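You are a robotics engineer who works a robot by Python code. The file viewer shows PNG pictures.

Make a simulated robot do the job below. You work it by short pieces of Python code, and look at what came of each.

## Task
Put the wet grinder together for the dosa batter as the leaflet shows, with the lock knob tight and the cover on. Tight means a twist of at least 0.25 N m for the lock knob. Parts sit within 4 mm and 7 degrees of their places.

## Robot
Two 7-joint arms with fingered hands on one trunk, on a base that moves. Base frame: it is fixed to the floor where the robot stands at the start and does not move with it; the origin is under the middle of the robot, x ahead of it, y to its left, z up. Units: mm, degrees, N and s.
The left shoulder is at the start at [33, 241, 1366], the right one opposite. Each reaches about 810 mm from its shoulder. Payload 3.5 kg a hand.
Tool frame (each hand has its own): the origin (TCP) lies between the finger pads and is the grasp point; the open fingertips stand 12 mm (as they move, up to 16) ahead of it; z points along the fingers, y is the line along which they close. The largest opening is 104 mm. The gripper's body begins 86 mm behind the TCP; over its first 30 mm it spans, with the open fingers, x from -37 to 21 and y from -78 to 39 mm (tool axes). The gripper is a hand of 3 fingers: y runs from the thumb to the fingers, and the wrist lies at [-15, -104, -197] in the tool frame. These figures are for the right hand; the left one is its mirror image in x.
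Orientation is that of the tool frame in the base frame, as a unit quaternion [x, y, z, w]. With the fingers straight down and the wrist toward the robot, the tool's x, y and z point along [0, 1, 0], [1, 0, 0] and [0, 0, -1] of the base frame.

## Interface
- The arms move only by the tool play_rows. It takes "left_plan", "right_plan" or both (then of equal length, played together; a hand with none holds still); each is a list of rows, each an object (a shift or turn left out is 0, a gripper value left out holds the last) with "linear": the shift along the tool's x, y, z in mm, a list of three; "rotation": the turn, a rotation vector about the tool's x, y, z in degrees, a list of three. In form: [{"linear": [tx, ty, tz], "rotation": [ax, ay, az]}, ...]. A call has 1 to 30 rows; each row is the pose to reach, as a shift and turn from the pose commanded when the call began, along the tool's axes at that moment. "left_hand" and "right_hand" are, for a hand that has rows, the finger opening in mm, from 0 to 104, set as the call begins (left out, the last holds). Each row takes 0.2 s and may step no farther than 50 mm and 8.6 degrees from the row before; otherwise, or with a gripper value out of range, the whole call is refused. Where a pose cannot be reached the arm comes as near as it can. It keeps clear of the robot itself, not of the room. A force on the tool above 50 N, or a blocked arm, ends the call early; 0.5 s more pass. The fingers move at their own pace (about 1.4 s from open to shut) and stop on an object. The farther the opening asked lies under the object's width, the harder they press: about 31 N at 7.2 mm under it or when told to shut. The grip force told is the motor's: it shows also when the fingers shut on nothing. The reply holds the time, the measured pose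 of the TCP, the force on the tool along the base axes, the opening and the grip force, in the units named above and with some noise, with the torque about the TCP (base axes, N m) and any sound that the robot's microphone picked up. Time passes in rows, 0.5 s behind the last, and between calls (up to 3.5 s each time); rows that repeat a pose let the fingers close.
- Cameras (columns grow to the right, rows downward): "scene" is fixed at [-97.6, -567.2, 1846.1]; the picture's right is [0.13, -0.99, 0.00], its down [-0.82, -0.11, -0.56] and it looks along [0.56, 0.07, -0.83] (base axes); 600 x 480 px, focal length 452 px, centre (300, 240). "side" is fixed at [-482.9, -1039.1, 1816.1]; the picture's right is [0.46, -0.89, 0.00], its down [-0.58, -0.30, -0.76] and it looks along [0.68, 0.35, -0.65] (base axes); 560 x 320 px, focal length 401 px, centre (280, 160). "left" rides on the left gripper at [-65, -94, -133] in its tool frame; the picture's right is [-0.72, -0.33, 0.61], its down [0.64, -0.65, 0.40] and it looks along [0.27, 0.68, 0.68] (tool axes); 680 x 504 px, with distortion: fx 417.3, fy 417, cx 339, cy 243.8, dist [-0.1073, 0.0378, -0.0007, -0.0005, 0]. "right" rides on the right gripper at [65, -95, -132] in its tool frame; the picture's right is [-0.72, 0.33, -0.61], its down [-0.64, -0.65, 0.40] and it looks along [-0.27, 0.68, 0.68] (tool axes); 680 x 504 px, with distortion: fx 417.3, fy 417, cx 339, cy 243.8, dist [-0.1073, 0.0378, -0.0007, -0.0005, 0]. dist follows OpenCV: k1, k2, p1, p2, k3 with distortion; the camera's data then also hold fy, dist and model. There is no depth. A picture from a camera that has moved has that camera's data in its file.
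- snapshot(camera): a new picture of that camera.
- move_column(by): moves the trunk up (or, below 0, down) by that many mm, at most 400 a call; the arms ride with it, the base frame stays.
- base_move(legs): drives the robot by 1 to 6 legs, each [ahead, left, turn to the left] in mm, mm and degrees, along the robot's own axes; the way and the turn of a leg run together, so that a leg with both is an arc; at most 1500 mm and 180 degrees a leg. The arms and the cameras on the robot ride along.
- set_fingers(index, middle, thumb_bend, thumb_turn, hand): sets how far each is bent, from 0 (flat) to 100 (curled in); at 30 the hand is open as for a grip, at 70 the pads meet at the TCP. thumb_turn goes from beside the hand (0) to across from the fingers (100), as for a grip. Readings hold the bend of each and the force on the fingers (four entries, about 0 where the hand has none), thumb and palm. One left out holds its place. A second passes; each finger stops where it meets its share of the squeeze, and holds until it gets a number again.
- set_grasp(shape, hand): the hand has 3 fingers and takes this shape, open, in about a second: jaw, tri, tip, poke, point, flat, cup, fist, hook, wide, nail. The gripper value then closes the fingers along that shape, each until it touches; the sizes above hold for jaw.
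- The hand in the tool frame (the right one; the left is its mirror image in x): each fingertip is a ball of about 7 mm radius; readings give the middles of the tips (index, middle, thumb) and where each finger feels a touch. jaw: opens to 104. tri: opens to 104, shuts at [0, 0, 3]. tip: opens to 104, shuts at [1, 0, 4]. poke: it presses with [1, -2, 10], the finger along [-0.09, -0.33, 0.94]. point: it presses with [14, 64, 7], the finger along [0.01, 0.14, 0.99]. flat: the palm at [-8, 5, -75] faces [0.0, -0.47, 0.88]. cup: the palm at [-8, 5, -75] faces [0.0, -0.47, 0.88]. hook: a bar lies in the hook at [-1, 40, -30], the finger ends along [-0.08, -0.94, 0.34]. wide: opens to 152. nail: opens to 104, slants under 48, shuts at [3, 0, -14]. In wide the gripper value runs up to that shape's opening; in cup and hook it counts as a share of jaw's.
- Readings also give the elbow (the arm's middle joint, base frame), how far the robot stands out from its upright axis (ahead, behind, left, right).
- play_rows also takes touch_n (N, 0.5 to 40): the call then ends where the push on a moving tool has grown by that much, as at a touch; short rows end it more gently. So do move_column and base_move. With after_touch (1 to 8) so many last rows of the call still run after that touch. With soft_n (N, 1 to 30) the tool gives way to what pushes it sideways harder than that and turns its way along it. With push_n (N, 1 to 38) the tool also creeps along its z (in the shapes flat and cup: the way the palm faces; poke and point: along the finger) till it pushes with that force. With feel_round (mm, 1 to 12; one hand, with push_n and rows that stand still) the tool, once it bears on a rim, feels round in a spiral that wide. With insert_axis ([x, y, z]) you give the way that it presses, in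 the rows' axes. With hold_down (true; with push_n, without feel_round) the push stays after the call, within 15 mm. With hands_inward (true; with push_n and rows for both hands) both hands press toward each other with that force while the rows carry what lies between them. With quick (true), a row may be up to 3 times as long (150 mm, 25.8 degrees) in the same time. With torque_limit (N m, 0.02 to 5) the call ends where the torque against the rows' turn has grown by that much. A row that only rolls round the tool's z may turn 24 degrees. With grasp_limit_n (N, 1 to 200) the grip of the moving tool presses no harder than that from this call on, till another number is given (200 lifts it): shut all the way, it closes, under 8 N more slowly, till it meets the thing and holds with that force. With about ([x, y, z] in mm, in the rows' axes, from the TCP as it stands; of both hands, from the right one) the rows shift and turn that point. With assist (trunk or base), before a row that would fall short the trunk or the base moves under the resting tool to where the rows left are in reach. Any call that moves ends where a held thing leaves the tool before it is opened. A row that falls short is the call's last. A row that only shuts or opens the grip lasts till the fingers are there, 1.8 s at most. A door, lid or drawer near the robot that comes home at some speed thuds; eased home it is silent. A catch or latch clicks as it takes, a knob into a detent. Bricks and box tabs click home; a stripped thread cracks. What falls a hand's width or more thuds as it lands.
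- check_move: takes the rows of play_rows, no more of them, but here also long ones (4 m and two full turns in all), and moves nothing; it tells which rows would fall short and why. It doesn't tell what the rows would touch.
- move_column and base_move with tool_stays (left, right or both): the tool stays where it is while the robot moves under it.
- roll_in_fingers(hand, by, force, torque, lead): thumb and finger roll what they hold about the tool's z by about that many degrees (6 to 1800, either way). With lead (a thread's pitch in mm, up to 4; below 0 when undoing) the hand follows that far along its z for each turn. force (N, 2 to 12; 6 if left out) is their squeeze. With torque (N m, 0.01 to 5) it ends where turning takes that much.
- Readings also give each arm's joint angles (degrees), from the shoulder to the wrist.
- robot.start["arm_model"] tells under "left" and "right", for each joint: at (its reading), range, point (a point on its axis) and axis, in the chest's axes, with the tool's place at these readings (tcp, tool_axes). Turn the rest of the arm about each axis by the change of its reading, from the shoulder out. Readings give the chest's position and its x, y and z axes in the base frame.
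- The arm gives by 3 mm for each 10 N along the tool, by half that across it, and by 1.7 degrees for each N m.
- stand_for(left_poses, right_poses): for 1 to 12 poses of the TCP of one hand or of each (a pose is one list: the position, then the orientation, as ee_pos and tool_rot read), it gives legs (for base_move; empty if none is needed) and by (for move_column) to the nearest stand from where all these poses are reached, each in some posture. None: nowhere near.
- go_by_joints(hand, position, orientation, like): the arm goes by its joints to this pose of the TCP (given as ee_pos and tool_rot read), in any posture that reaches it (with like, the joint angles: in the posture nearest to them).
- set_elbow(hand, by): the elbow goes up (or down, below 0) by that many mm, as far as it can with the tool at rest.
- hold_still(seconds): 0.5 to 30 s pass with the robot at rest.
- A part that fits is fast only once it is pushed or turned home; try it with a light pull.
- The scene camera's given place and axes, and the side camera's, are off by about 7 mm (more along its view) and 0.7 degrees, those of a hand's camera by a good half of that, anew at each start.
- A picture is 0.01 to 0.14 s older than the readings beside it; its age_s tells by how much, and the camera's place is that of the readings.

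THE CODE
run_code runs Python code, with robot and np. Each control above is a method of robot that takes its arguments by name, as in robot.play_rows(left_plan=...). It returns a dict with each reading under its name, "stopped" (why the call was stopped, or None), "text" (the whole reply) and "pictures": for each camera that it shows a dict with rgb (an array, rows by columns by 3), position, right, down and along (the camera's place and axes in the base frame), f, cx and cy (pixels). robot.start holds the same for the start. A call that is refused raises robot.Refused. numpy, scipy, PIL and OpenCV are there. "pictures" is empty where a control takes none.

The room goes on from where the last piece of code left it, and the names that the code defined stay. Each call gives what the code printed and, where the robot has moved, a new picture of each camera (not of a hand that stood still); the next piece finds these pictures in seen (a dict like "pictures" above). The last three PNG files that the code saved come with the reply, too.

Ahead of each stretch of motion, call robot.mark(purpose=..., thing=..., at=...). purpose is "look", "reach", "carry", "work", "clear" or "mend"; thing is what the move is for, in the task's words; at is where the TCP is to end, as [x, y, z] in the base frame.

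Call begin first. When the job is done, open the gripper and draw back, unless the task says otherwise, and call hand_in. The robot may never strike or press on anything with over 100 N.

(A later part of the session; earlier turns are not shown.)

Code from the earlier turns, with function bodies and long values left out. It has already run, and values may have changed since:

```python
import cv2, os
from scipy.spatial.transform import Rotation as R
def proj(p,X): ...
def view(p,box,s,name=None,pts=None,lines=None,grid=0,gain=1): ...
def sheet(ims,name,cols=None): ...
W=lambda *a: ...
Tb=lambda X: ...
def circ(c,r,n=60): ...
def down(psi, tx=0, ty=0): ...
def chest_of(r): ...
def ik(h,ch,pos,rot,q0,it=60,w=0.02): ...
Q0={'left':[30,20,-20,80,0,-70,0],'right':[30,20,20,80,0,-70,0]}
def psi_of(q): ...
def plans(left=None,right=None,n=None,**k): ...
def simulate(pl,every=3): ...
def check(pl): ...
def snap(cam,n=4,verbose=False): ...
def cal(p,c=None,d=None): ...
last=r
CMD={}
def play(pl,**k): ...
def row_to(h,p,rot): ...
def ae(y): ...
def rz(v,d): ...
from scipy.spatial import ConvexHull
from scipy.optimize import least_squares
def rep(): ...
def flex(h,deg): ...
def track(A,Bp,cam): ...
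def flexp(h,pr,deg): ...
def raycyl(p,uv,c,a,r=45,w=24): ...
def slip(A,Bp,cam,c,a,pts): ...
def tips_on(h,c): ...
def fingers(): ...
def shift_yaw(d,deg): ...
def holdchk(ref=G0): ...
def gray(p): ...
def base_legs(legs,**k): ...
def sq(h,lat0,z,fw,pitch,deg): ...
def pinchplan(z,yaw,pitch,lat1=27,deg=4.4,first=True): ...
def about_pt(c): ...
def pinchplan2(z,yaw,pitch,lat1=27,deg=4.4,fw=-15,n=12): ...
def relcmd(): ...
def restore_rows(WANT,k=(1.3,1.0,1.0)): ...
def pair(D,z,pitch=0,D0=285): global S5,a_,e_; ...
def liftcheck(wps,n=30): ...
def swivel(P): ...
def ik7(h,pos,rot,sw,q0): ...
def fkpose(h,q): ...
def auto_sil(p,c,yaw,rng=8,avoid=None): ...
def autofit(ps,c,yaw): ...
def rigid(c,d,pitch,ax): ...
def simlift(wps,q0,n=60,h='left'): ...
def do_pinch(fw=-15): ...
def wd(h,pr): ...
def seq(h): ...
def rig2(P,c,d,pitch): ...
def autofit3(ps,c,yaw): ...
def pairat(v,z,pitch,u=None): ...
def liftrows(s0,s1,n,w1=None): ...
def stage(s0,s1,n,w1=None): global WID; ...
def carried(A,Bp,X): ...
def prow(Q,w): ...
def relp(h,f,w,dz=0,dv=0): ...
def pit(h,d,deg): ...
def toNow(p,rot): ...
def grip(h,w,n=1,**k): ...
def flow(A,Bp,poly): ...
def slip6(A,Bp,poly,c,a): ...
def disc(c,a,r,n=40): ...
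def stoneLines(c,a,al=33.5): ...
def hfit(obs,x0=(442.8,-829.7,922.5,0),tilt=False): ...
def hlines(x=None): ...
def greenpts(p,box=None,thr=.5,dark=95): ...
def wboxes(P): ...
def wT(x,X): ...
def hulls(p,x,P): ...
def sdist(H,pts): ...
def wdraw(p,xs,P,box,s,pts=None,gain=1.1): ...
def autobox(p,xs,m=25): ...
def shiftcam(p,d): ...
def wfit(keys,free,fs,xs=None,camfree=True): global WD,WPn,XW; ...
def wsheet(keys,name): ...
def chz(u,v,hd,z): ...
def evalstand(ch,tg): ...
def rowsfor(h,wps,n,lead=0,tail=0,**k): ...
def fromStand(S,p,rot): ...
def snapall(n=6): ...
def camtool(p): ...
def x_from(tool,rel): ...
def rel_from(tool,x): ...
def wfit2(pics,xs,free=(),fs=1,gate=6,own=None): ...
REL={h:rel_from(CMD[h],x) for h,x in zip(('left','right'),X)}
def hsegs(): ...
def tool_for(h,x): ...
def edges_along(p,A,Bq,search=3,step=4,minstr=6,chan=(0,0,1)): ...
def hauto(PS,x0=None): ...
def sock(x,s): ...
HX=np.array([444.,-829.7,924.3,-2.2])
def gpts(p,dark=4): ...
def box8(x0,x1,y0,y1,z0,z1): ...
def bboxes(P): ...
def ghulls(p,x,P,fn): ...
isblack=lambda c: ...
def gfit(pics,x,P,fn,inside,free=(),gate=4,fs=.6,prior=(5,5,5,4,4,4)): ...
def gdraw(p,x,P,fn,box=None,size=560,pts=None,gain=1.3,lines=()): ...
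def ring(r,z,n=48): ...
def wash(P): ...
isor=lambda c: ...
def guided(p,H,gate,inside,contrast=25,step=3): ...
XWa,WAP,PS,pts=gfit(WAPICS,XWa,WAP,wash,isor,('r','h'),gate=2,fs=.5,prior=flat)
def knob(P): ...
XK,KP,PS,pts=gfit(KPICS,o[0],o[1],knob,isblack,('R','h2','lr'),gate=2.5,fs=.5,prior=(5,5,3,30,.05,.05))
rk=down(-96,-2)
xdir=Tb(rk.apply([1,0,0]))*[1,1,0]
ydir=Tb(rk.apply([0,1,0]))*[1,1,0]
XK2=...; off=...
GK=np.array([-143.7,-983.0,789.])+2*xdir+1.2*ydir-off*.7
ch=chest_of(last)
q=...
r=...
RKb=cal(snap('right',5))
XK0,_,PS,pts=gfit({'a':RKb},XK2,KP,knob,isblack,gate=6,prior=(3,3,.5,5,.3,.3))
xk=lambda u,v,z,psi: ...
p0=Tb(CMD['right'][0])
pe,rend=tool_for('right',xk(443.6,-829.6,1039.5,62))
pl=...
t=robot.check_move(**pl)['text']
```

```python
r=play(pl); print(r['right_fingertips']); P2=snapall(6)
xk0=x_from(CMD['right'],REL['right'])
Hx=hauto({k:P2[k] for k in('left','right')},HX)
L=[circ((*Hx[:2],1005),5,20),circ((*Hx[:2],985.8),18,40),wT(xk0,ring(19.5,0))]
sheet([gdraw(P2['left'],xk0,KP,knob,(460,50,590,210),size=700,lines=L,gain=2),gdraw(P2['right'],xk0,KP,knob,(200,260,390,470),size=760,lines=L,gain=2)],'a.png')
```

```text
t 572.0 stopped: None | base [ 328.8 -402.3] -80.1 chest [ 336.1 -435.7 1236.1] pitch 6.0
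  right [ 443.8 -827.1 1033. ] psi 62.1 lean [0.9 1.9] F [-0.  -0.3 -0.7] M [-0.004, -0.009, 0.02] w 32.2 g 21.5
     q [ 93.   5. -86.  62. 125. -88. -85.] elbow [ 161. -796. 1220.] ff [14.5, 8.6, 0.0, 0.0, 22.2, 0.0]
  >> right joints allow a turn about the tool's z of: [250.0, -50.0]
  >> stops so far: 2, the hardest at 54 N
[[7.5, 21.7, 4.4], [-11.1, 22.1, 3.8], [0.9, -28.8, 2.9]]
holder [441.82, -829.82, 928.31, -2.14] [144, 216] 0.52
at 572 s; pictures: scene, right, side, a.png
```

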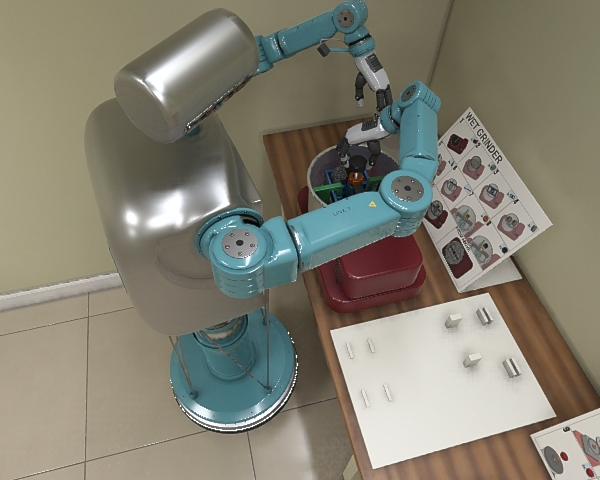

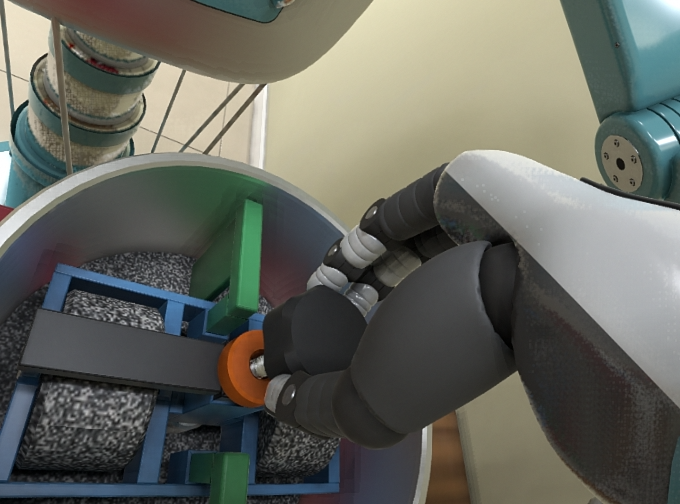

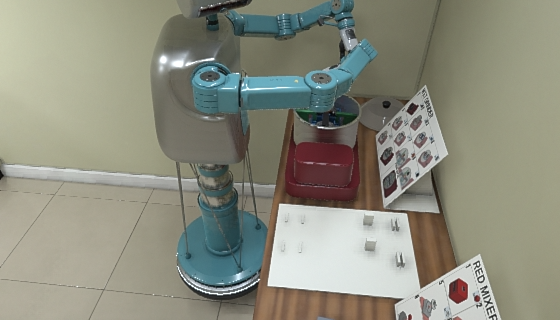

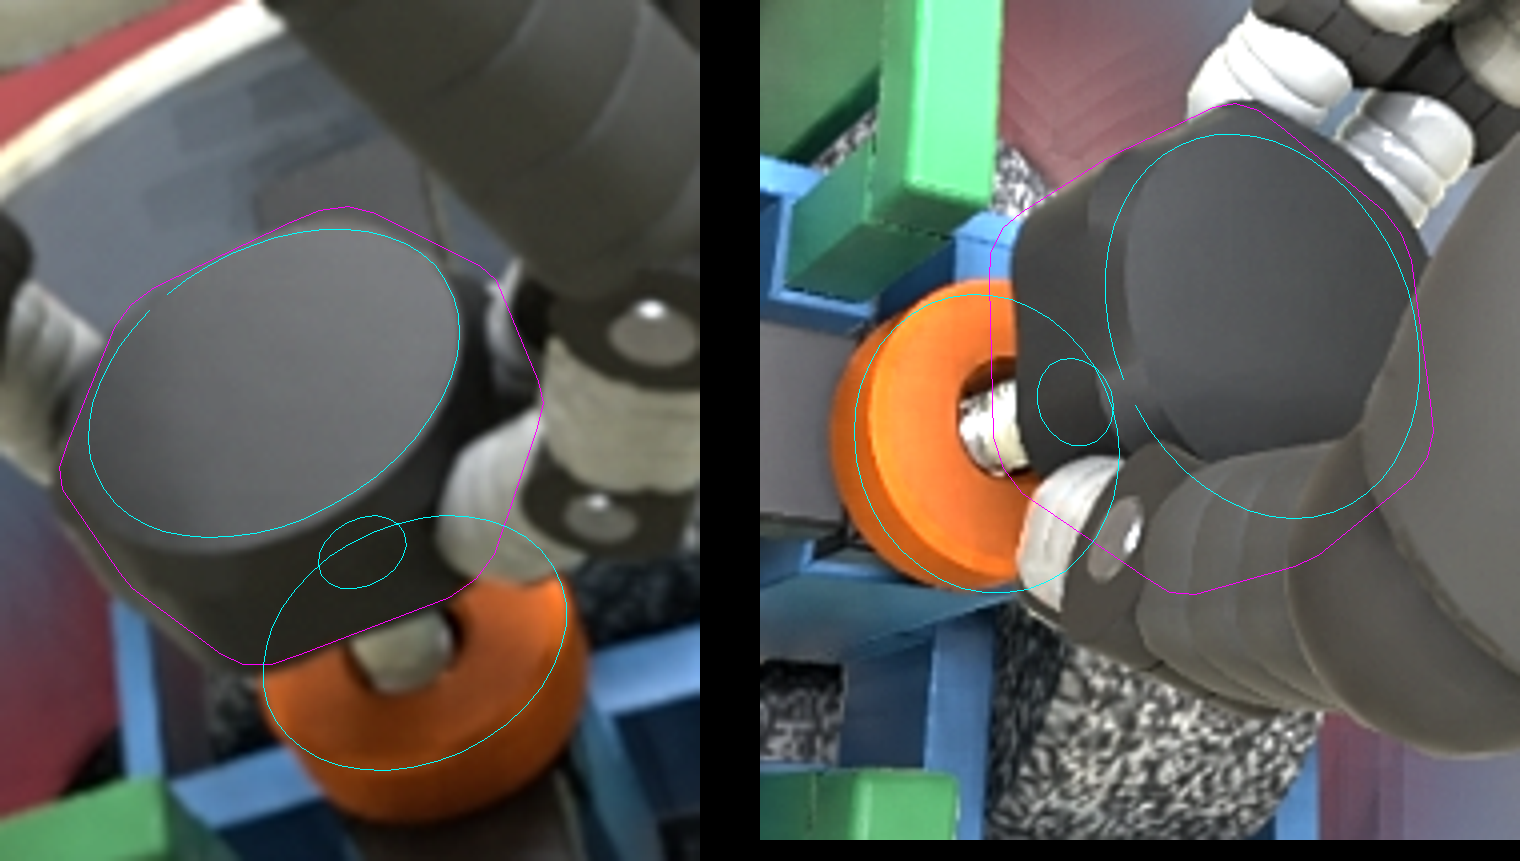

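```python
HT=np.array([443.6,-829.6,924.8,-2.15])
def tie(p,extra=True):
    d=np.zeros(6); Rz=R.from_euler('z',HT[3],degrees=True); xw=np.array([443.6,-829.3,985.8,0,0,0])
    for search in(5,3,2):
        q=shiftcam(p,d); E=sum([edges_along(q,*W(Rz.apply(np.array(s,float))+HT[:3]),search) for s in hsegs()[4:]],[])
        Xs,U,N=[np.array([e[i] for e in E]) for i in range(3)]; g=guided(q,ghulls(q,xw,WAP,wash),search+1,isor) if extra else np.zeros((0,2))
        def res(d):
            q=shiftcam(p,d); return np.r_[((proj(q,Xs)-U)*N).sum(1),sdist(ghulls(q,xw,WAP,wash),g) if len(g) else [],d/[2,2,2,.4,.4,.4]]
        s=least_squares(res,d,loss='cauchy',f_scale=.6); d=s.x
    print(p['cam'],d.round(2).tolist(),len(E),len(g),np.median(abs(s.fun)).round(2)); return shiftcam(p,d)
PT_={k:tie(P2[k]) for k in('left','right')}
sheet([view(PT_['left'],(460,60,580,200),6,grid=10,gain=2.4,lines=[circ((443.6,-829.6,985.8),5),circ((443.6,-829.3,985.8),17.2)]),view(PT_['right'],(215,275,385,415),5,grid=10,gain=2.6,lines=[circ((443.6,-829.6,985.8),5),circ((443.6,-829.3,985.8),17.2)])],'a.png')
print(flow(RKb,P2['right'],[(265,315),(320,285),(365,325),(345,368),(268,378)]))
```

```text
left [-0.26, -0.67, -3.09, 0.13, 0.15, -0.07] 188 29 0.26
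right [-1.23, -5.12, -4.72, 1.27, -0.63, -0.03] 243 48 0.28
([-1.4299999475479126, -0.9399999976158142], np.float32(17.83))
at 572 s; pictures: a.png
```

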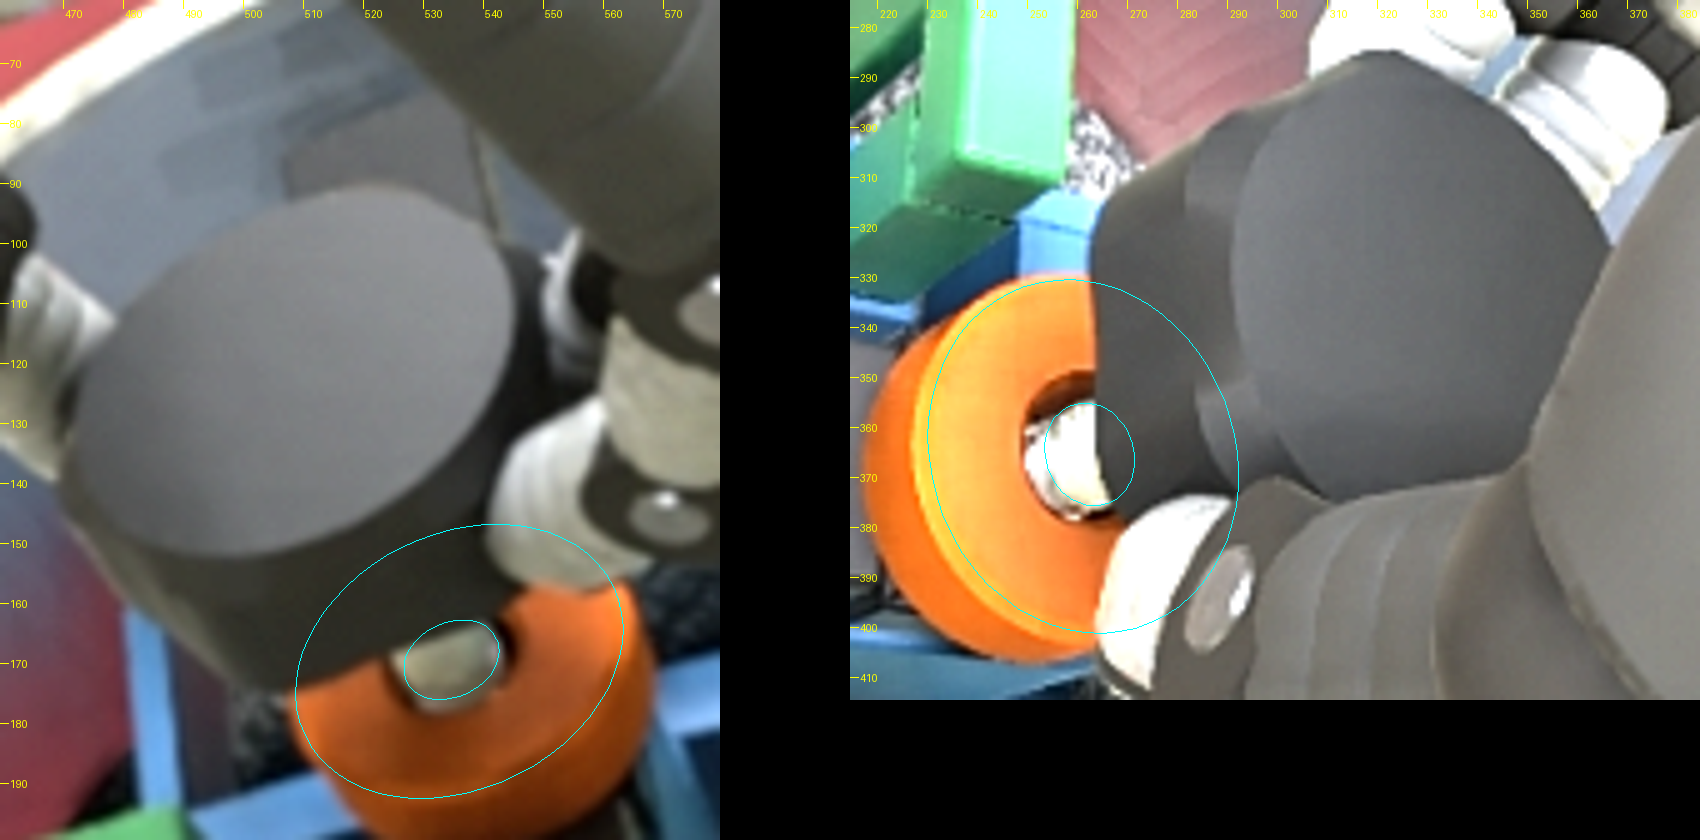

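```python
def ringedges(p,Xs,search=6,minstr=1.5,sign=-1):
    uv=proj(p,Xs); t=np.roll(uv,-1,0)-np.roll(uv,1,0); t/=np.linalg.norm(t,axis=1)[:,None]; n=np.c_[t[:,1],-t[:,0]]; n*=np.sign(((uv-uv.mean(0))*n).sum(1))[:,None]
    g=cv2.GaussianBlur(p['rgb'].astype(np.float32).mean(2),(0,0),.6); s=np.arange(-search,search+.01,.25); out=[]
    for a,b,c in zip(uv,n,t):
        Q=(a+s[:,None,None]*b+np.array([-1.5,0,1.5])[None,:,None]*c).astype(np.float32); v=cv2.remap(g,Q[...,0],Q[...,1],cv2.INTER_CUBIC).mean(1)
        d=sign*np.gradient(v)*4; k=np.argmax(d)
        if d[k]>minstr and 1<k<len(s)-2 and v.max()<90: out.append(a+b*s[k])
    return np.array(out).reshape(-1,2)
def kfit(PP,x0,r=19.5):
    E={k:ringedges(p,wT(x0,ring(r,0,60))) for k,p in PP.items()}; G_={k:guided(p,ghulls(p,x0,KP,knob),6,isblack) for k,p in PP.items()}
    def res(z):
        out=[(z[3:6]-x0[3:6])/[3,1.5,1.5],[(z[6]-19.5)/.3]]
        for k,p in PP.items():
            uv=proj(p,wT(z,ring(z[6],0,90))); out.append(sdist([(uv,ConvexHull(uv))],E[k])); out.append(.6*sdist(ghulls(p,z,KP,knob),G_[k]))
        return np.concatenate(out)
    s=least_squares(res,np.r_[x0,r],loss='cauchy',f_scale=.5); print('knob',s.x.round(2).tolist(),{k:(len(E[k]),len(G_[k])) for k in E}); return s.x[:6],E
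for PP in ({k:P2[k] for k in('left','right')},PT_):
    xk1,E=kfit(PP,xk0); xk1,E=kfit(PP,xk1)
    gfit(PP,np.array([443.6,-829.3,985.8,0,0,0]),WAP,wash,isor,gate=5,prior=(4,4,4,.01,.3,.3))
    print('bottom',Tb(wT(xk1,np.array([0,0,-26.5]))))
sheet([gdraw(PP['left'],xk1,KP,knob,(460,60,580,200),size=700,lines=[wT(xk1,ring(19.5,0))],pts=E['left'],gain=2),gdraw(PP['right'],xk1,KP,knob,(215,275,385,415),size=800,lines=[wT(xk1,ring(19.5,0))],pts=E['right'],gain=2)],'a.png')
```

```text
knob [445.3, -829.89, 1040.97, -143.64, -2.42, 0.27, 20.21] {'left': (49, 13), 'right': (25, 52)}
knob [445.38, -829.79, 1041.06, -143.97, -2.61, 0.59, 20.26] {'left': (49, 15), 'right': (18, 53)}
[443.37, -828.75, 987.86, 0.0, 0.02, 0.01] {} 7.5 {'left': 31, 'right': 49}
bottom [ 444.9 -828.7 1014.6]
knob [445.0, -830.21, 1038.68, -145.11, 0.15, -0.26, 20.53] {'left': (50, 13), 'right': (23, 58)}
knob [445.01, -830.22, 1038.79, -144.66, 0.3, -0.47, 20.52] {'left': (49, 13), 'right': (23, 57)}
[443.48, -829.26, 985.83, -0.0, 0.03, 0.01] {} 5.3 {'left': 30, 'right': 48}
bottom [ 444.9 -830.5 1012.3]
at 572 s; pictures: a.png
```

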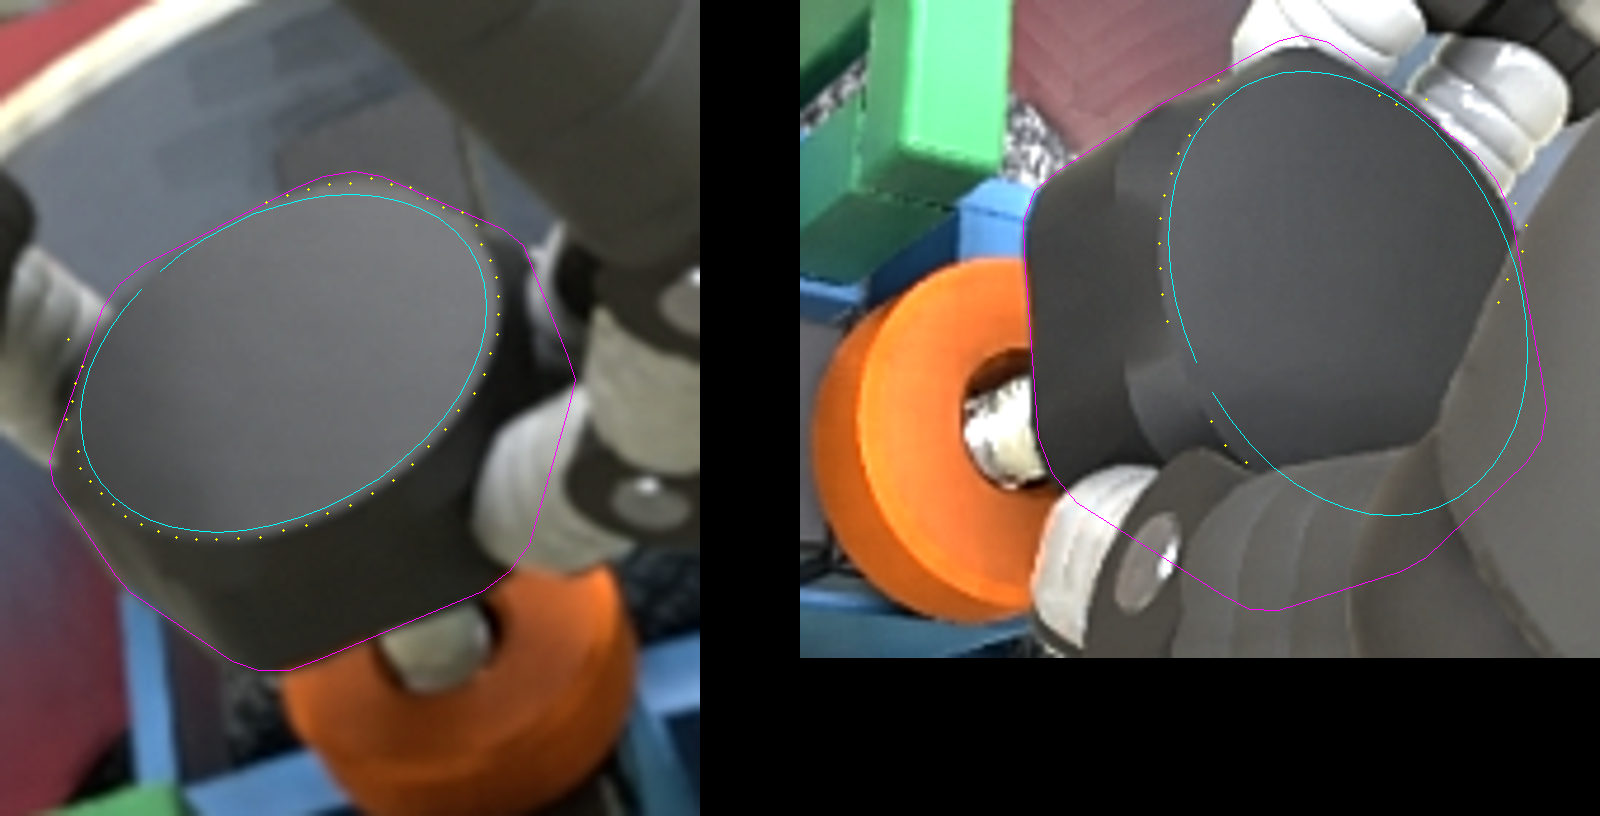

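```python
p1=Tb(CMD['right'][0])+[-1.4,.3,0]; r1=CMD['right'][1]; KTOP=1039.3-p1[2]
pl={'right_plan':[row_to('right',p1-[0,0,dz],r1) for dz in (2,4.5,6.5,8.5,10.5,13,16,19,22,24.5,26.5,28)]}
r=play(pl,touch_n=4); print(Tb(r['right_ee_pos'])[2]-p1[2],'knob top',Tb(r['right_ee_pos'])[2]+KTOP,r['right_fingertips'])
P3=snapall(5)
sheet([view(P3['left'],(460,70,590,210),5.5,gain=2.2),view(P3['right'],(215,275,385,415),4.6,gain=2.2),view(P3['scene'],(335,150,385,200),10,gain=1.8)],'a.png')
```

```text
t 574.0 stopped: stopped in row 7 (right hand): the force on the tool changed by as much as was asked; the commanded pose now lies on the row's line, as far along as the tool got | base [ 328.8 -402.3] -80.1 chest [ 335.9 -435.7 1236.1] pitch 6.0
  right [ 441.7 -826.4 1023.2] psi 62.0 lean [0.9 1.9] F [-2.6  0.  -0.1] M [0.032, -0.002, -0.02] w 32.0 g 22.2
     q [ 92.   5. -86.  62. 124. -88. -86.] elbow [ 159. -794. 1213.] ff [15.1, 8.1, 0.0, 0.1, 22.0, 0.1]
  >> right joints allow a turn about the tool's z of: [250.0, -50.0]
  >> stops so far: 2, the hardest at 54 N
  >> stopped in row 7 (right hand): the force on the tool changed by as much as was asked; the commanded pose now lies on the row's line, as far along as the tool got
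cmd right [ 442.3 -826.6 1023. ] 62.01 [0.95, 1.79]
-10.234337854736623 knob top 1029.0656621452633 [[6.1, 21.9, 3.7], [-11.1, 22.1, 3.8], [0.9, -28.8, 2.9]]
at 574 s; pictures: scene, right, side
```

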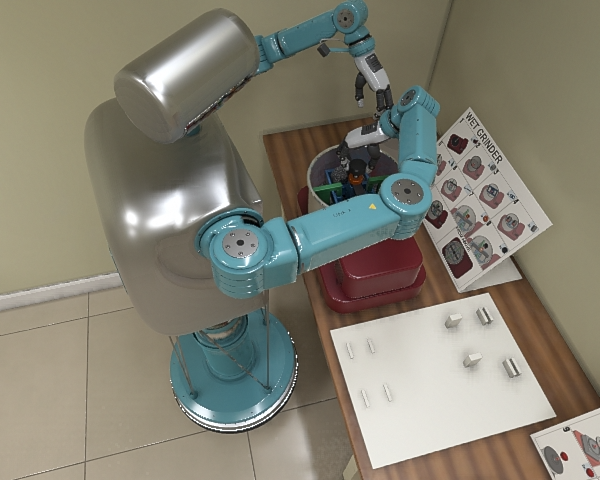

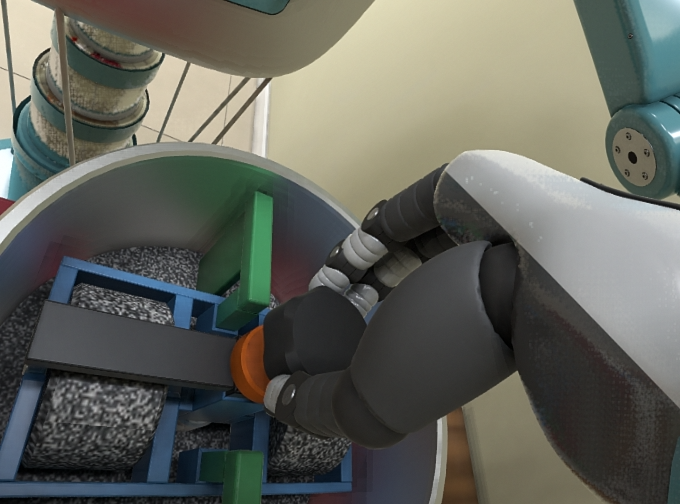

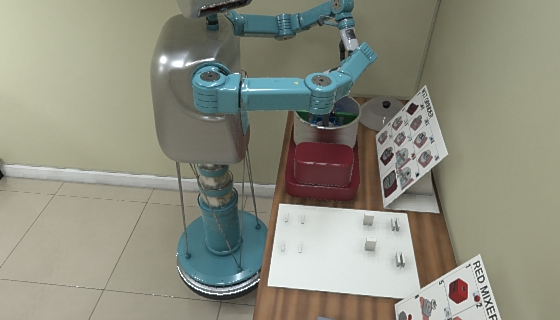

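```python
p1=Tb(CMD['right'][0])+[-.7,0,0]; r1=CMD['right'][1]
pl={'right_plan':[row_to('right',p1-[0,0,dz],r1) for dz in (.3,1.5,3,5,7,9,11,13,15,17)]}
r=play(pl,touch_n=6); print(Tb(r['right_ee_pos'])[2]-p1[2],'knob top',Tb(r['right_ee_pos'])[2]+KTOP,r['right_fingertips'])
P3=snapall(5)
sheet([view(P3['left'],(460,70,590,210),5.5,gain=2.2),view(P3['right'],(215,275,385,415),4.6,gain=2.2),view(P3['scene'],(335,150,385,200),10,gain=1.8)],'a.png')
```

```text
t 576.4 stopped: stopped in row 10 (right hand): the force on the tool changed by as much as was asked; the commanded pose now lies on the row's line, as far along as the tool got | base [ 328.8 -402.3] -80.1 chest [ 335.7 -435.4 1236.1] pitch 6.0
  right [ 440.3 -825.5 1013.3] psi 61.9 lean [0.9 1.9] F [-3.3  1.6  0.8] M [0.035, 0.008, -0.04] w 32.6 g 22.3
     q [ 91.   5. -86.  62. 123. -87. -86.] elbow [ 158. -795. 1207.] ff [14.6, 8.5, 0.1, 0.1, 22.6, 0.0]
  >> right joints allow a turn about the tool's z of: [250.0, -50.0]
  >> stops so far: 2, the hardest at 54 N
  >> stopped in row 10 (right hand): the force on the tool changed by as much as was asked; the commanded pose now lies on the row's line, as far along as the tool got
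cmd right [ 441.6 -826.5 1012.7] 61.99 [0.96, 1.8]
-9.700000000000045 knob top 1019.1656621452632 [[6.1, 21.9, 3.7], [-11.1, 22.1, 3.8], [-0.2, -30.1, 3.0]]
at 576 s; pictures: scene, right, side
```

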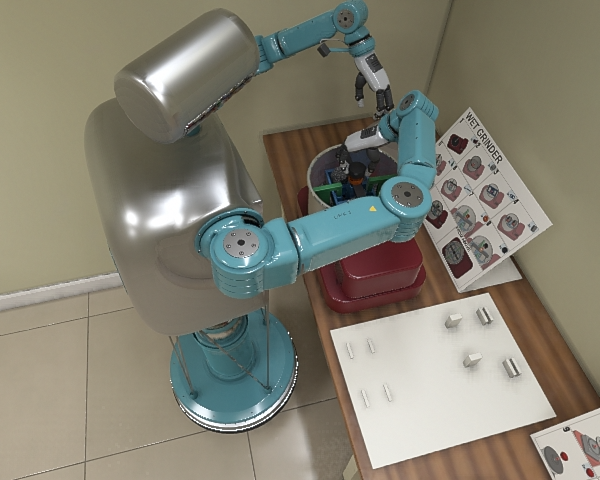

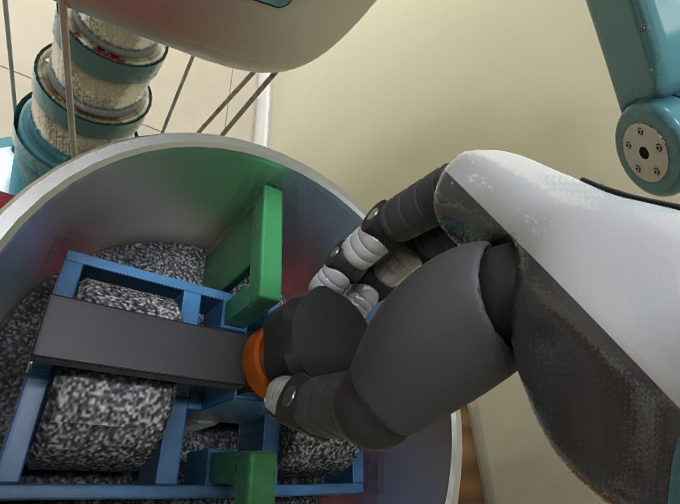

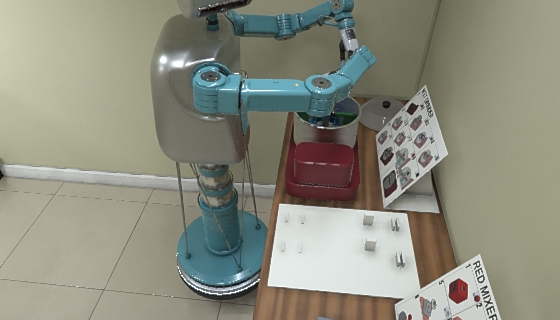

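```python
AX=np.array([442.0,-829.3])
def turnrows(deg,step=8.4,d=(0,0),dz=0,ease=True):
    n=int(np.ceil(abs(deg)/step))+(1 if ease else 0); w=np.ones(n)
    if ease: w[0]=w[-1]=.5
    f=np.cumsum(w)/w.sum(); p0=Tb(CMD['right'][0]); out=[]
    for g in f:
        Rz=R.from_euler('z',-deg*g,degrees=True); c=np.r_[AX,p0[2]]
        out.append(row_to('right',c+Rz.apply(p0+np.r_[d,0]*min(1,g*n/2)-c)+[0,0,dz*g],Rz*CMD['right'][1]))
    return {'right_plan':out}
robot.mark(purpose='work',thing='lock knob',at=W(443.6,-829.6,1008).tolist())
pl=turnrows(62,d=(-1.0,.7)); check(pl)
r=play(pl,push_n=4,torque_limit=.15); print('knob top',Tb(r['right_ee_pos'])[2]+KTOP,r['right_fingertips'])
```

```text
every row is in reach
right fingertips at the last pose, as now bent (base frame): [[736.0, -591.0, 1009.0], [743.0, -607.0, 1009.0], [690.0, -616.0, 1009.0]]
t 578.7 stopped: None | base [ 328.8 -402.3] -80.1 chest [ 336.2 -435.2 1236.1] pitch 6.0
  right [ 444.3 -824.7 1011.7] psi 0.3 lean [2.2 0.2] F [0.2 1.6 3.1] M [0.0, 0.0, 0.04] w 32.8 g 22.0
     q [ 96.  24. -95. 101.  92. -46.  -5.] elbow [  57. -797. 1231.] ff [14.5, 9.1, 0.0, 0.2, 21.6, 0.1]
  >> right joints allow a turn about the tool's z of: [180.0, -110.0]
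  >> stops so far: 2, the hardest at 54 N
cmd right [ 444.4 -826.5 1011. ] 0.0 [2.04, -0.0]
knob top 1017.5656621452633 [[6.6, 21.3, 4.0], [-11.1, 22.1, 3.8], [-1.1, -28.9, 3.2]]
at 579 s; pictures: scene, right, side
```

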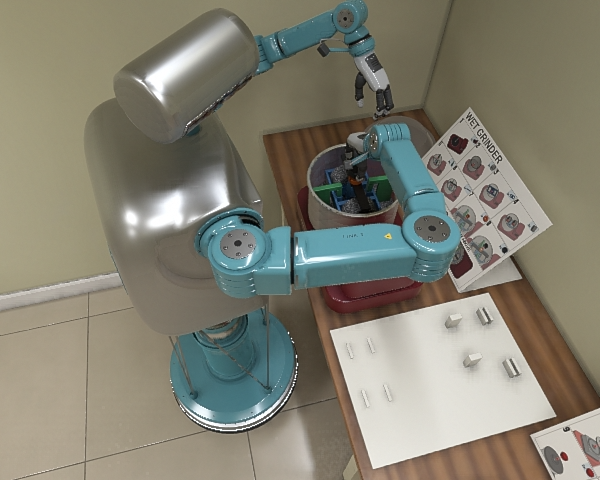

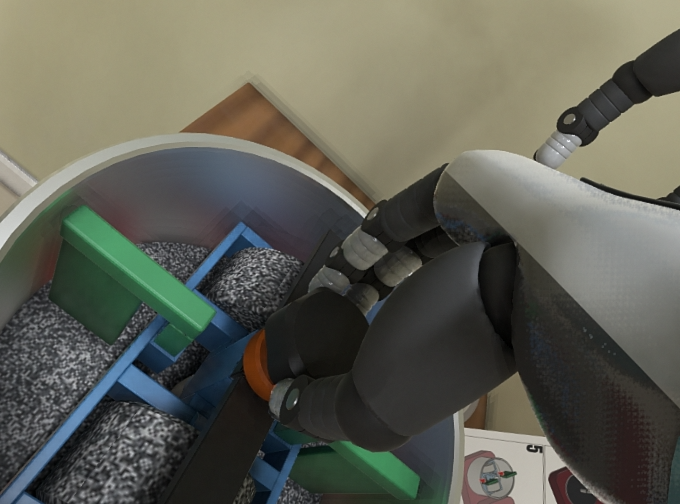

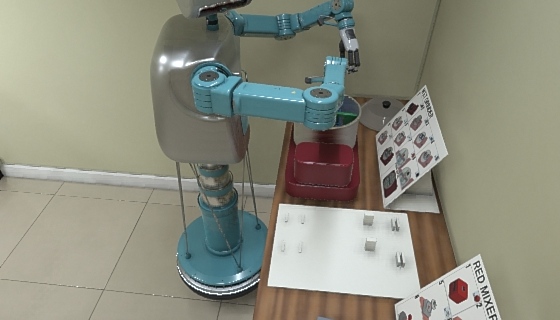

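```python
AX=np.array([442.2,-828.6])
pl=turnrows(118,d=(0,.8)); t=robot.check_move(**pl)['text']; print(t.split('\n')[0][:250])
if t.startswith('every'):
    r=play(pl,push_n=4,torque_limit=.2); print('knob top',Tb(r['right_ee_pos'])[2]+KTOP,r['right_fingertips'])
    P3=snapall(4); sheet([view(P3['left'],(460,70,590,210),5.5,gain=2.2),view(P3['right'],(215,275,385,415),4.6,gain=2.2)],'a.png')
```

```text
every row is in reach
t 582.4 stopped: None | base [ 328.8 -402.3] -80.1 chest [ 336.1 -435.9 1236.1] pitch 6.0
  right [ 444.3 -833.2 1013.1] psi -118.3 lean [-0.6 -2.4] F [ 1.1 -3.4  4.2] M [0.019, -0.007, 0.06] w 33.3 g 22.1
     q [  91.   -5.  -91.   92.   55. -116.  128.] elbow [ 207. -780. 1206.] ff [15.7, 8.5, 0.0, 0.1, 19.9, 0.0]
  >> right joints allow a turn about the tool's z of: [60.0, -220.0]
  >> stops so far: 2, the hardest at 54 N
cmd right [ 443.6 -831.9 1010. ] -117.98 [-0.98, -1.81]
knob top 1018.9656621452633 [[6.4, 22.2, 3.8], [-11.1, 22.1, 3.8], [0.4, -29.3, 2.3]]
at 582 s; pictures: scene, right, side, a.png
```

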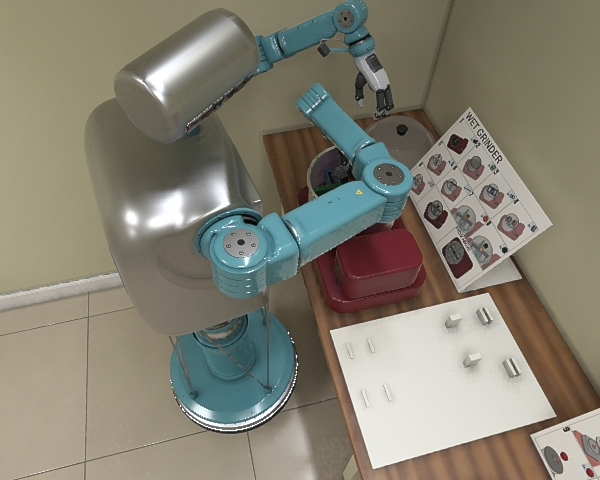

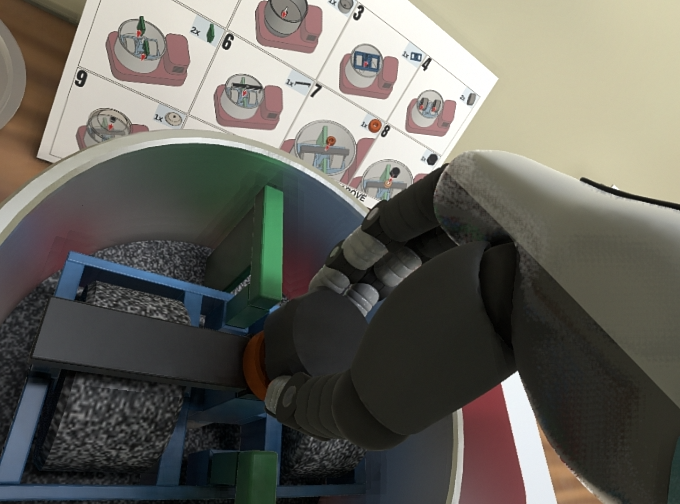

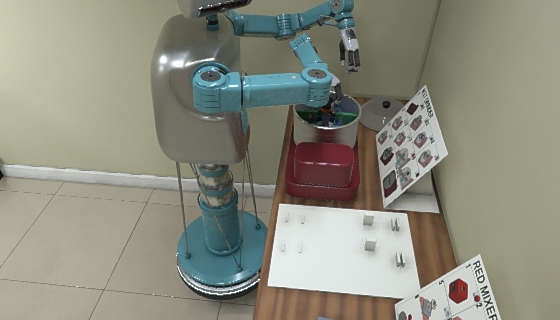

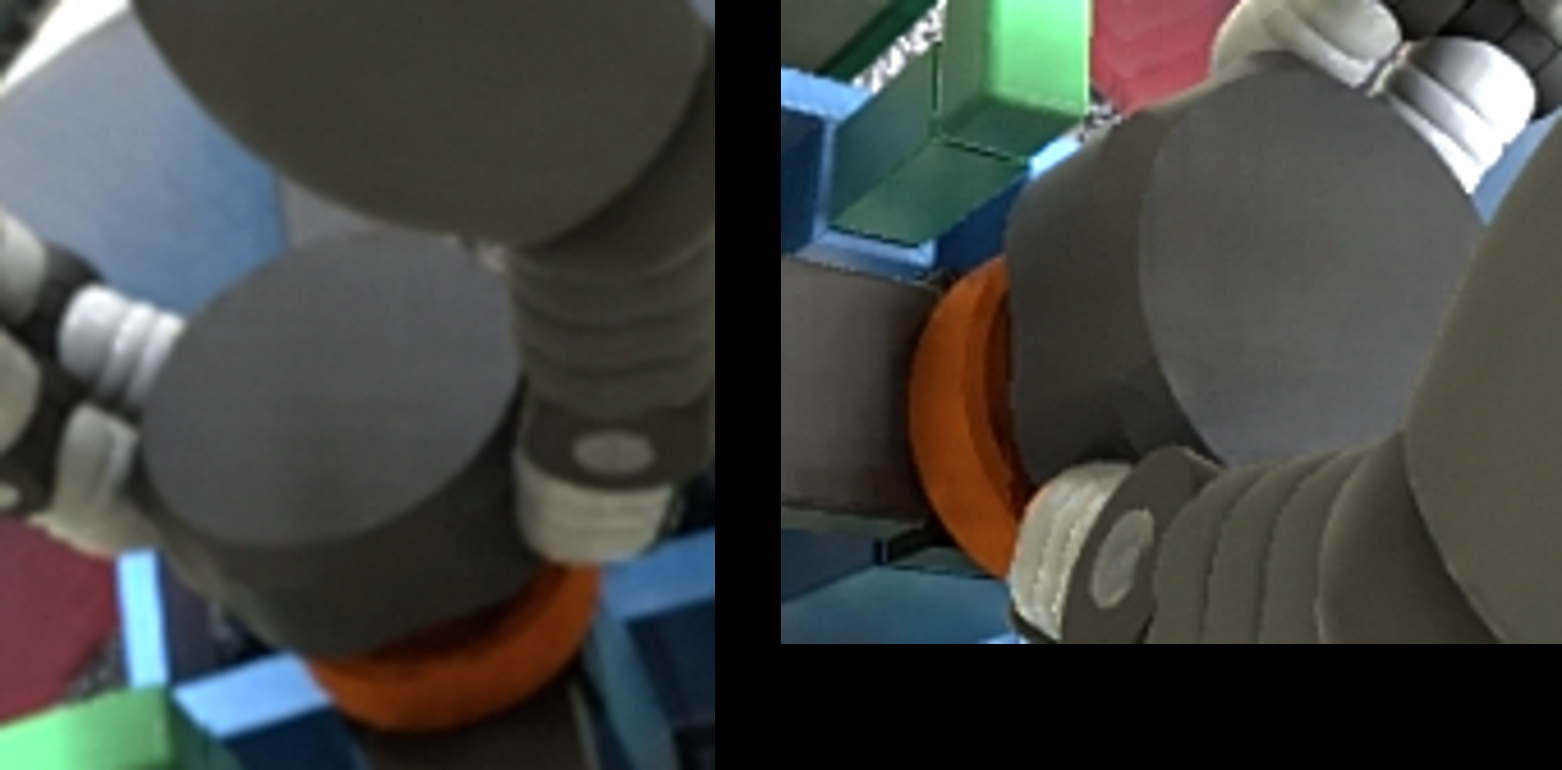

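```python
LREF=PT_['left']
def ktop(p,z0,free=False):
    q=dict(p); q.update({k:LREF[k] for k in('position','right','down','along')})
    # take out any small drift of the resting camera by the washer and holder
    q=tie(q,extra=False); x=np.array([443.6,-829.6,z0])
    for search in(5,3):
        E=ringedges(q,W(ring(20.4,0,60)+x),search)
        def res(z): uv=proj(q,W(ring(20.4,0,90)+z)); return np.r_[sdist([(uv,ConvexHull(uv))],E),(z[:2]-[443.6,-829.6])/[.1,1]]
        x=least_squares(res,x,loss='cauchy',f_scale=.5).x
    print('knob top',x.round(2).tolist(),len(E)); return x,q,E
x,q,E=ktop(P3['left'],1017); view(q,(470,80,590,200),6,'a.png',lines=[W(ring(20.4,0,90)+x)],gain=2.2)
```

```text
left [-0.28, -0.54, -0.34, 0.02, -0.03, -0.05] 166 0 0.25
knob top [443.6, -829.66, 1019.24] 43
at 582 s; pictures: a.png
```

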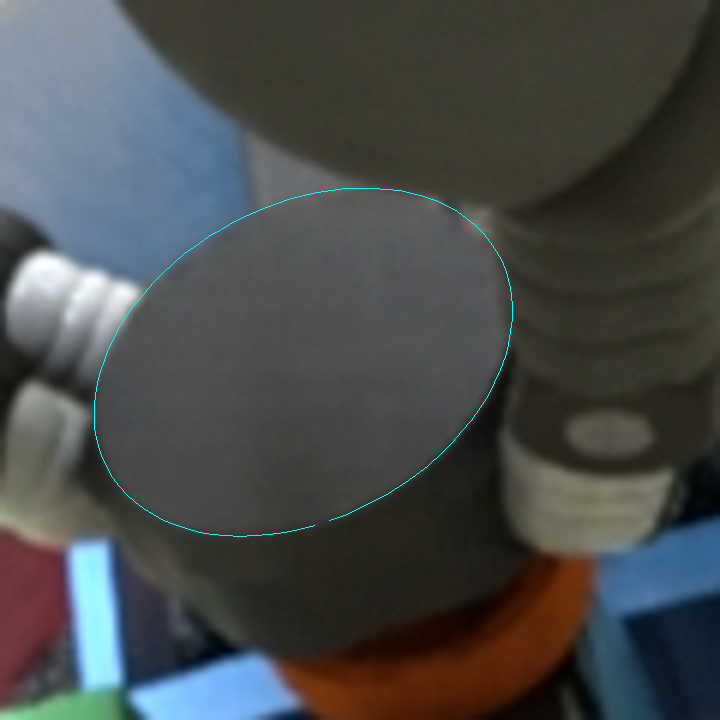

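```python
AX=np.array([442.3,-829.4])
def gpose(psi,z):
    Rz=R.from_euler('z',psi-62,degrees=True); return np.r_[AX,z]+Rz.apply([-2.0,3.8,0]),down(psi,-2)
def swingback(psi1,z,n=9):
    psi0=psi_of(CMD['right'][1].as_quat())[0]; w=np.ones(n); w[0]=w[-1]=.5; f=np.r_[0,0,np.cumsum(w)/w.sum(),1]; rows=[]; p0=Tb(CMD['right'][0]); e0=p0-gpose(psi0,z)[0]
    for g in f:
        p,rot=gpose(psi0+(psi1-psi0)*g,z); row=row_to('right',p+e0*(1-g),rot); a=np.array(row['rotation']); nn=np.linalg.norm(a)
        if nn>90 and a[2]>0: a=a-360*a/nn
        row['rotation']=a.tolist(); rows.append(row)
    return {'right_plan':rows}
pl=swingback(62,1012.6); print([np.round(x['rotation']).tolist() for x in pl['right_plan']]); t=robot.check_move(**pl)['text']; print(t.split('\n')[0][:250])
if t.startswith('every'):
    r=play(pl,right_hand=70,quick=True)
    r=grip('right',0,3,grasp_limit_n=24)
    x,q,E=ktop(snap('left',4) if False else cal(snap('left',4)),1019)
```

```text
[[0.0, 0.0, -0.0], [0.0, 0.0, -0.0], [0.0, 0.0, -11.0], [0.0, 1.0, -34.0], [0.0, 2.0, -56.0], [0.0, 3.0, -79.0], [0.0, 4.0, -101.0], [0.0, 4.0, -124.0], [-0.0, 5.0, -146.0], [-0.0, 6.0, -169.0], [-0.0, 6.0, -180.0], [-0.0, 6.0, -180.0]]
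every row is in reach
t 586.4 stopped: None | base [ 328.8 -402.3] -80.1 chest [ 336.1 -435.5 1236.6] pitch 6.0
  right [ 440.  -825.8 1012. ] psi 62.0 lean [0.9 1.7] F [-0.1  0.1  0.8] M [0.022, 0.002, -0.03] w 69.5 g 0.0
     q [ 88.   5. -81.  62. 118. -90. -85.] elbow [ 157. -792. 1194.] ff [0.0, 0.0, 0.0, 0.0, 0.1, 0.0]
  >> right joints allow a turn about the tool's z of: [250.0, -50.0]
  >> stops so far: 2, the hardest at 54 N
t 589.1 stopped: None | base [ 328.8 -402.3] -80.1 chest [ 336.  -435.6 1236.5] pitch 6.0
  right [ 439.8 -826.  1011.8] psi 61.9 lean [0.9 1.6] F [-0.4 -0.6  0.2] M [-0.067, 0.048, -0.03] w 34.6 g 24.0
     q [ 88.   5. -81.  62. 118. -90. -85.] elbow [ 157. -792. 1194.] ff [13.4, 9.0, 0.0, 0.0, 23.0, 0.0]
  >> right joints allow a turn about the tool's z of: [250.0, -50.0]
  >> stops so far: 2, the hardest at 54 N
  tips [[6.4, 22.0, 2.3], [-11.0, 23.2, 4.8], [0.6, -28.9, 2.7]] [59.0, 57.0, 55.0, 100.0] ['right_touch: [[5.5, 19.0, 3.2], [-9.6, 19.2, 3.5], [0.2, -23.8, 3.4]]']
left [-0.27, -0.37, 0.01, 0.04, -0.03, -0.02] 172 0 0.23
knob top [443.6, -829.63, 1019.32] 55
at 589 s; pictures: scene, right, side
```

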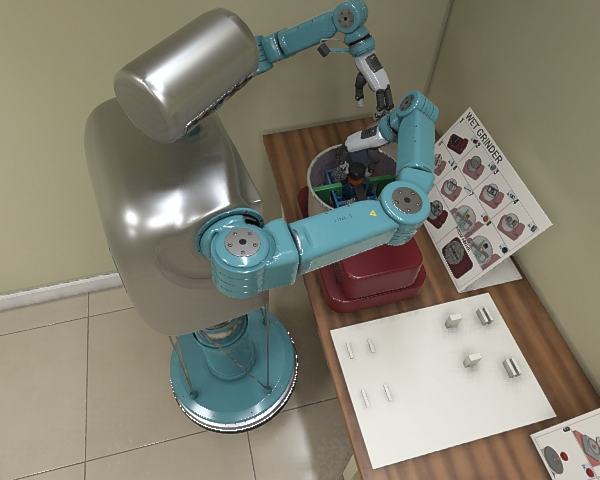

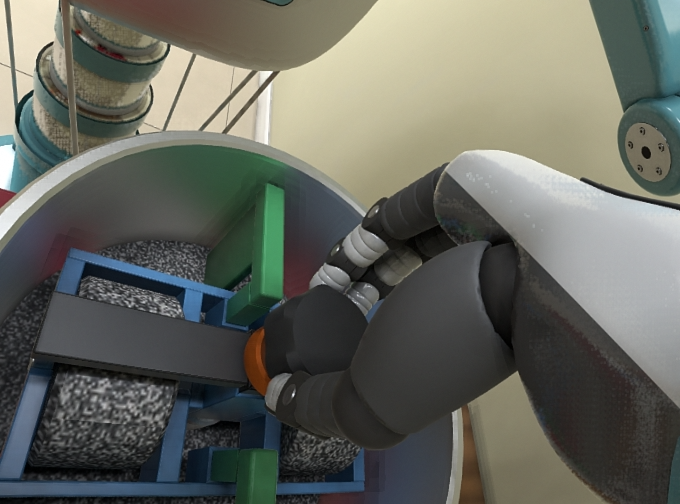

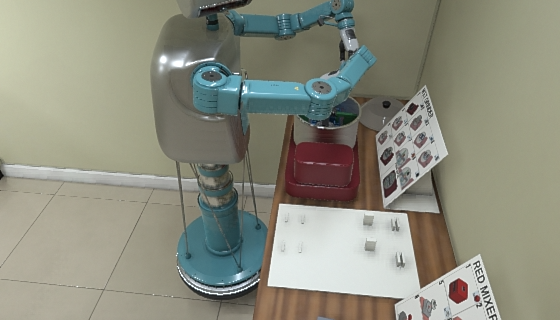

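```python
pl=turnrows(168); t=robot.check_move(**pl)['text']; print(t.split('\n')[0][:250])
if t.startswith('every'):
    r=play(pl,push_n=5,torque_limit=.25); print('knob top by TCP',Tb(r['right_ee_pos'])[2]+7,r['right_fingertips'])
    x,q,E=ktop(cal(snap('left',4)),1018); view(q,(470,80,590,200),5,'a.png',lines=[W(ring(20.4,0,90)+x)],gain=2.2)
```

```text
every row is in reach
t 593.7 stopped: None | base [ 328.8 -402.3] -80.1 chest [ 335.9 -435.3 1236.6] pitch 6.0
  right [ 445.4 -832.7 1011.3] psi -106.0 lean [-0.4 -1.7] F [-1.9 -0.9  5.6] M [0.048, 0.013, 0.02] w 34.0 g 23.6
     q [  84.   -1.  -85.   98.   44. -116.  114.] elbow [ 192. -781. 1177.] ff [14.7, 9.7, 0.0, 0.1, 21.6, 0.0]
  >> right joints allow a turn about the tool's z of: [70.0, -210.0]
  >> stops so far: 2, the hardest at 54 N
cmd right [ 445.3 -832.4 1008.3] -106.03 [-0.54, -1.93]
knob top by TCP 1018.3 [[6.4, 22.0, 2.3], [-11.0, 23.2, 4.8], [0.0, -28.2, 3.2]]
left [-0.24, -0.05, -0.01, 0.02, -0.05, 0.01] 175 0 0.24
knob top [443.6, -829.84, 1018.5] 38
at 594 s; pictures: scene, right, side, a.png
```

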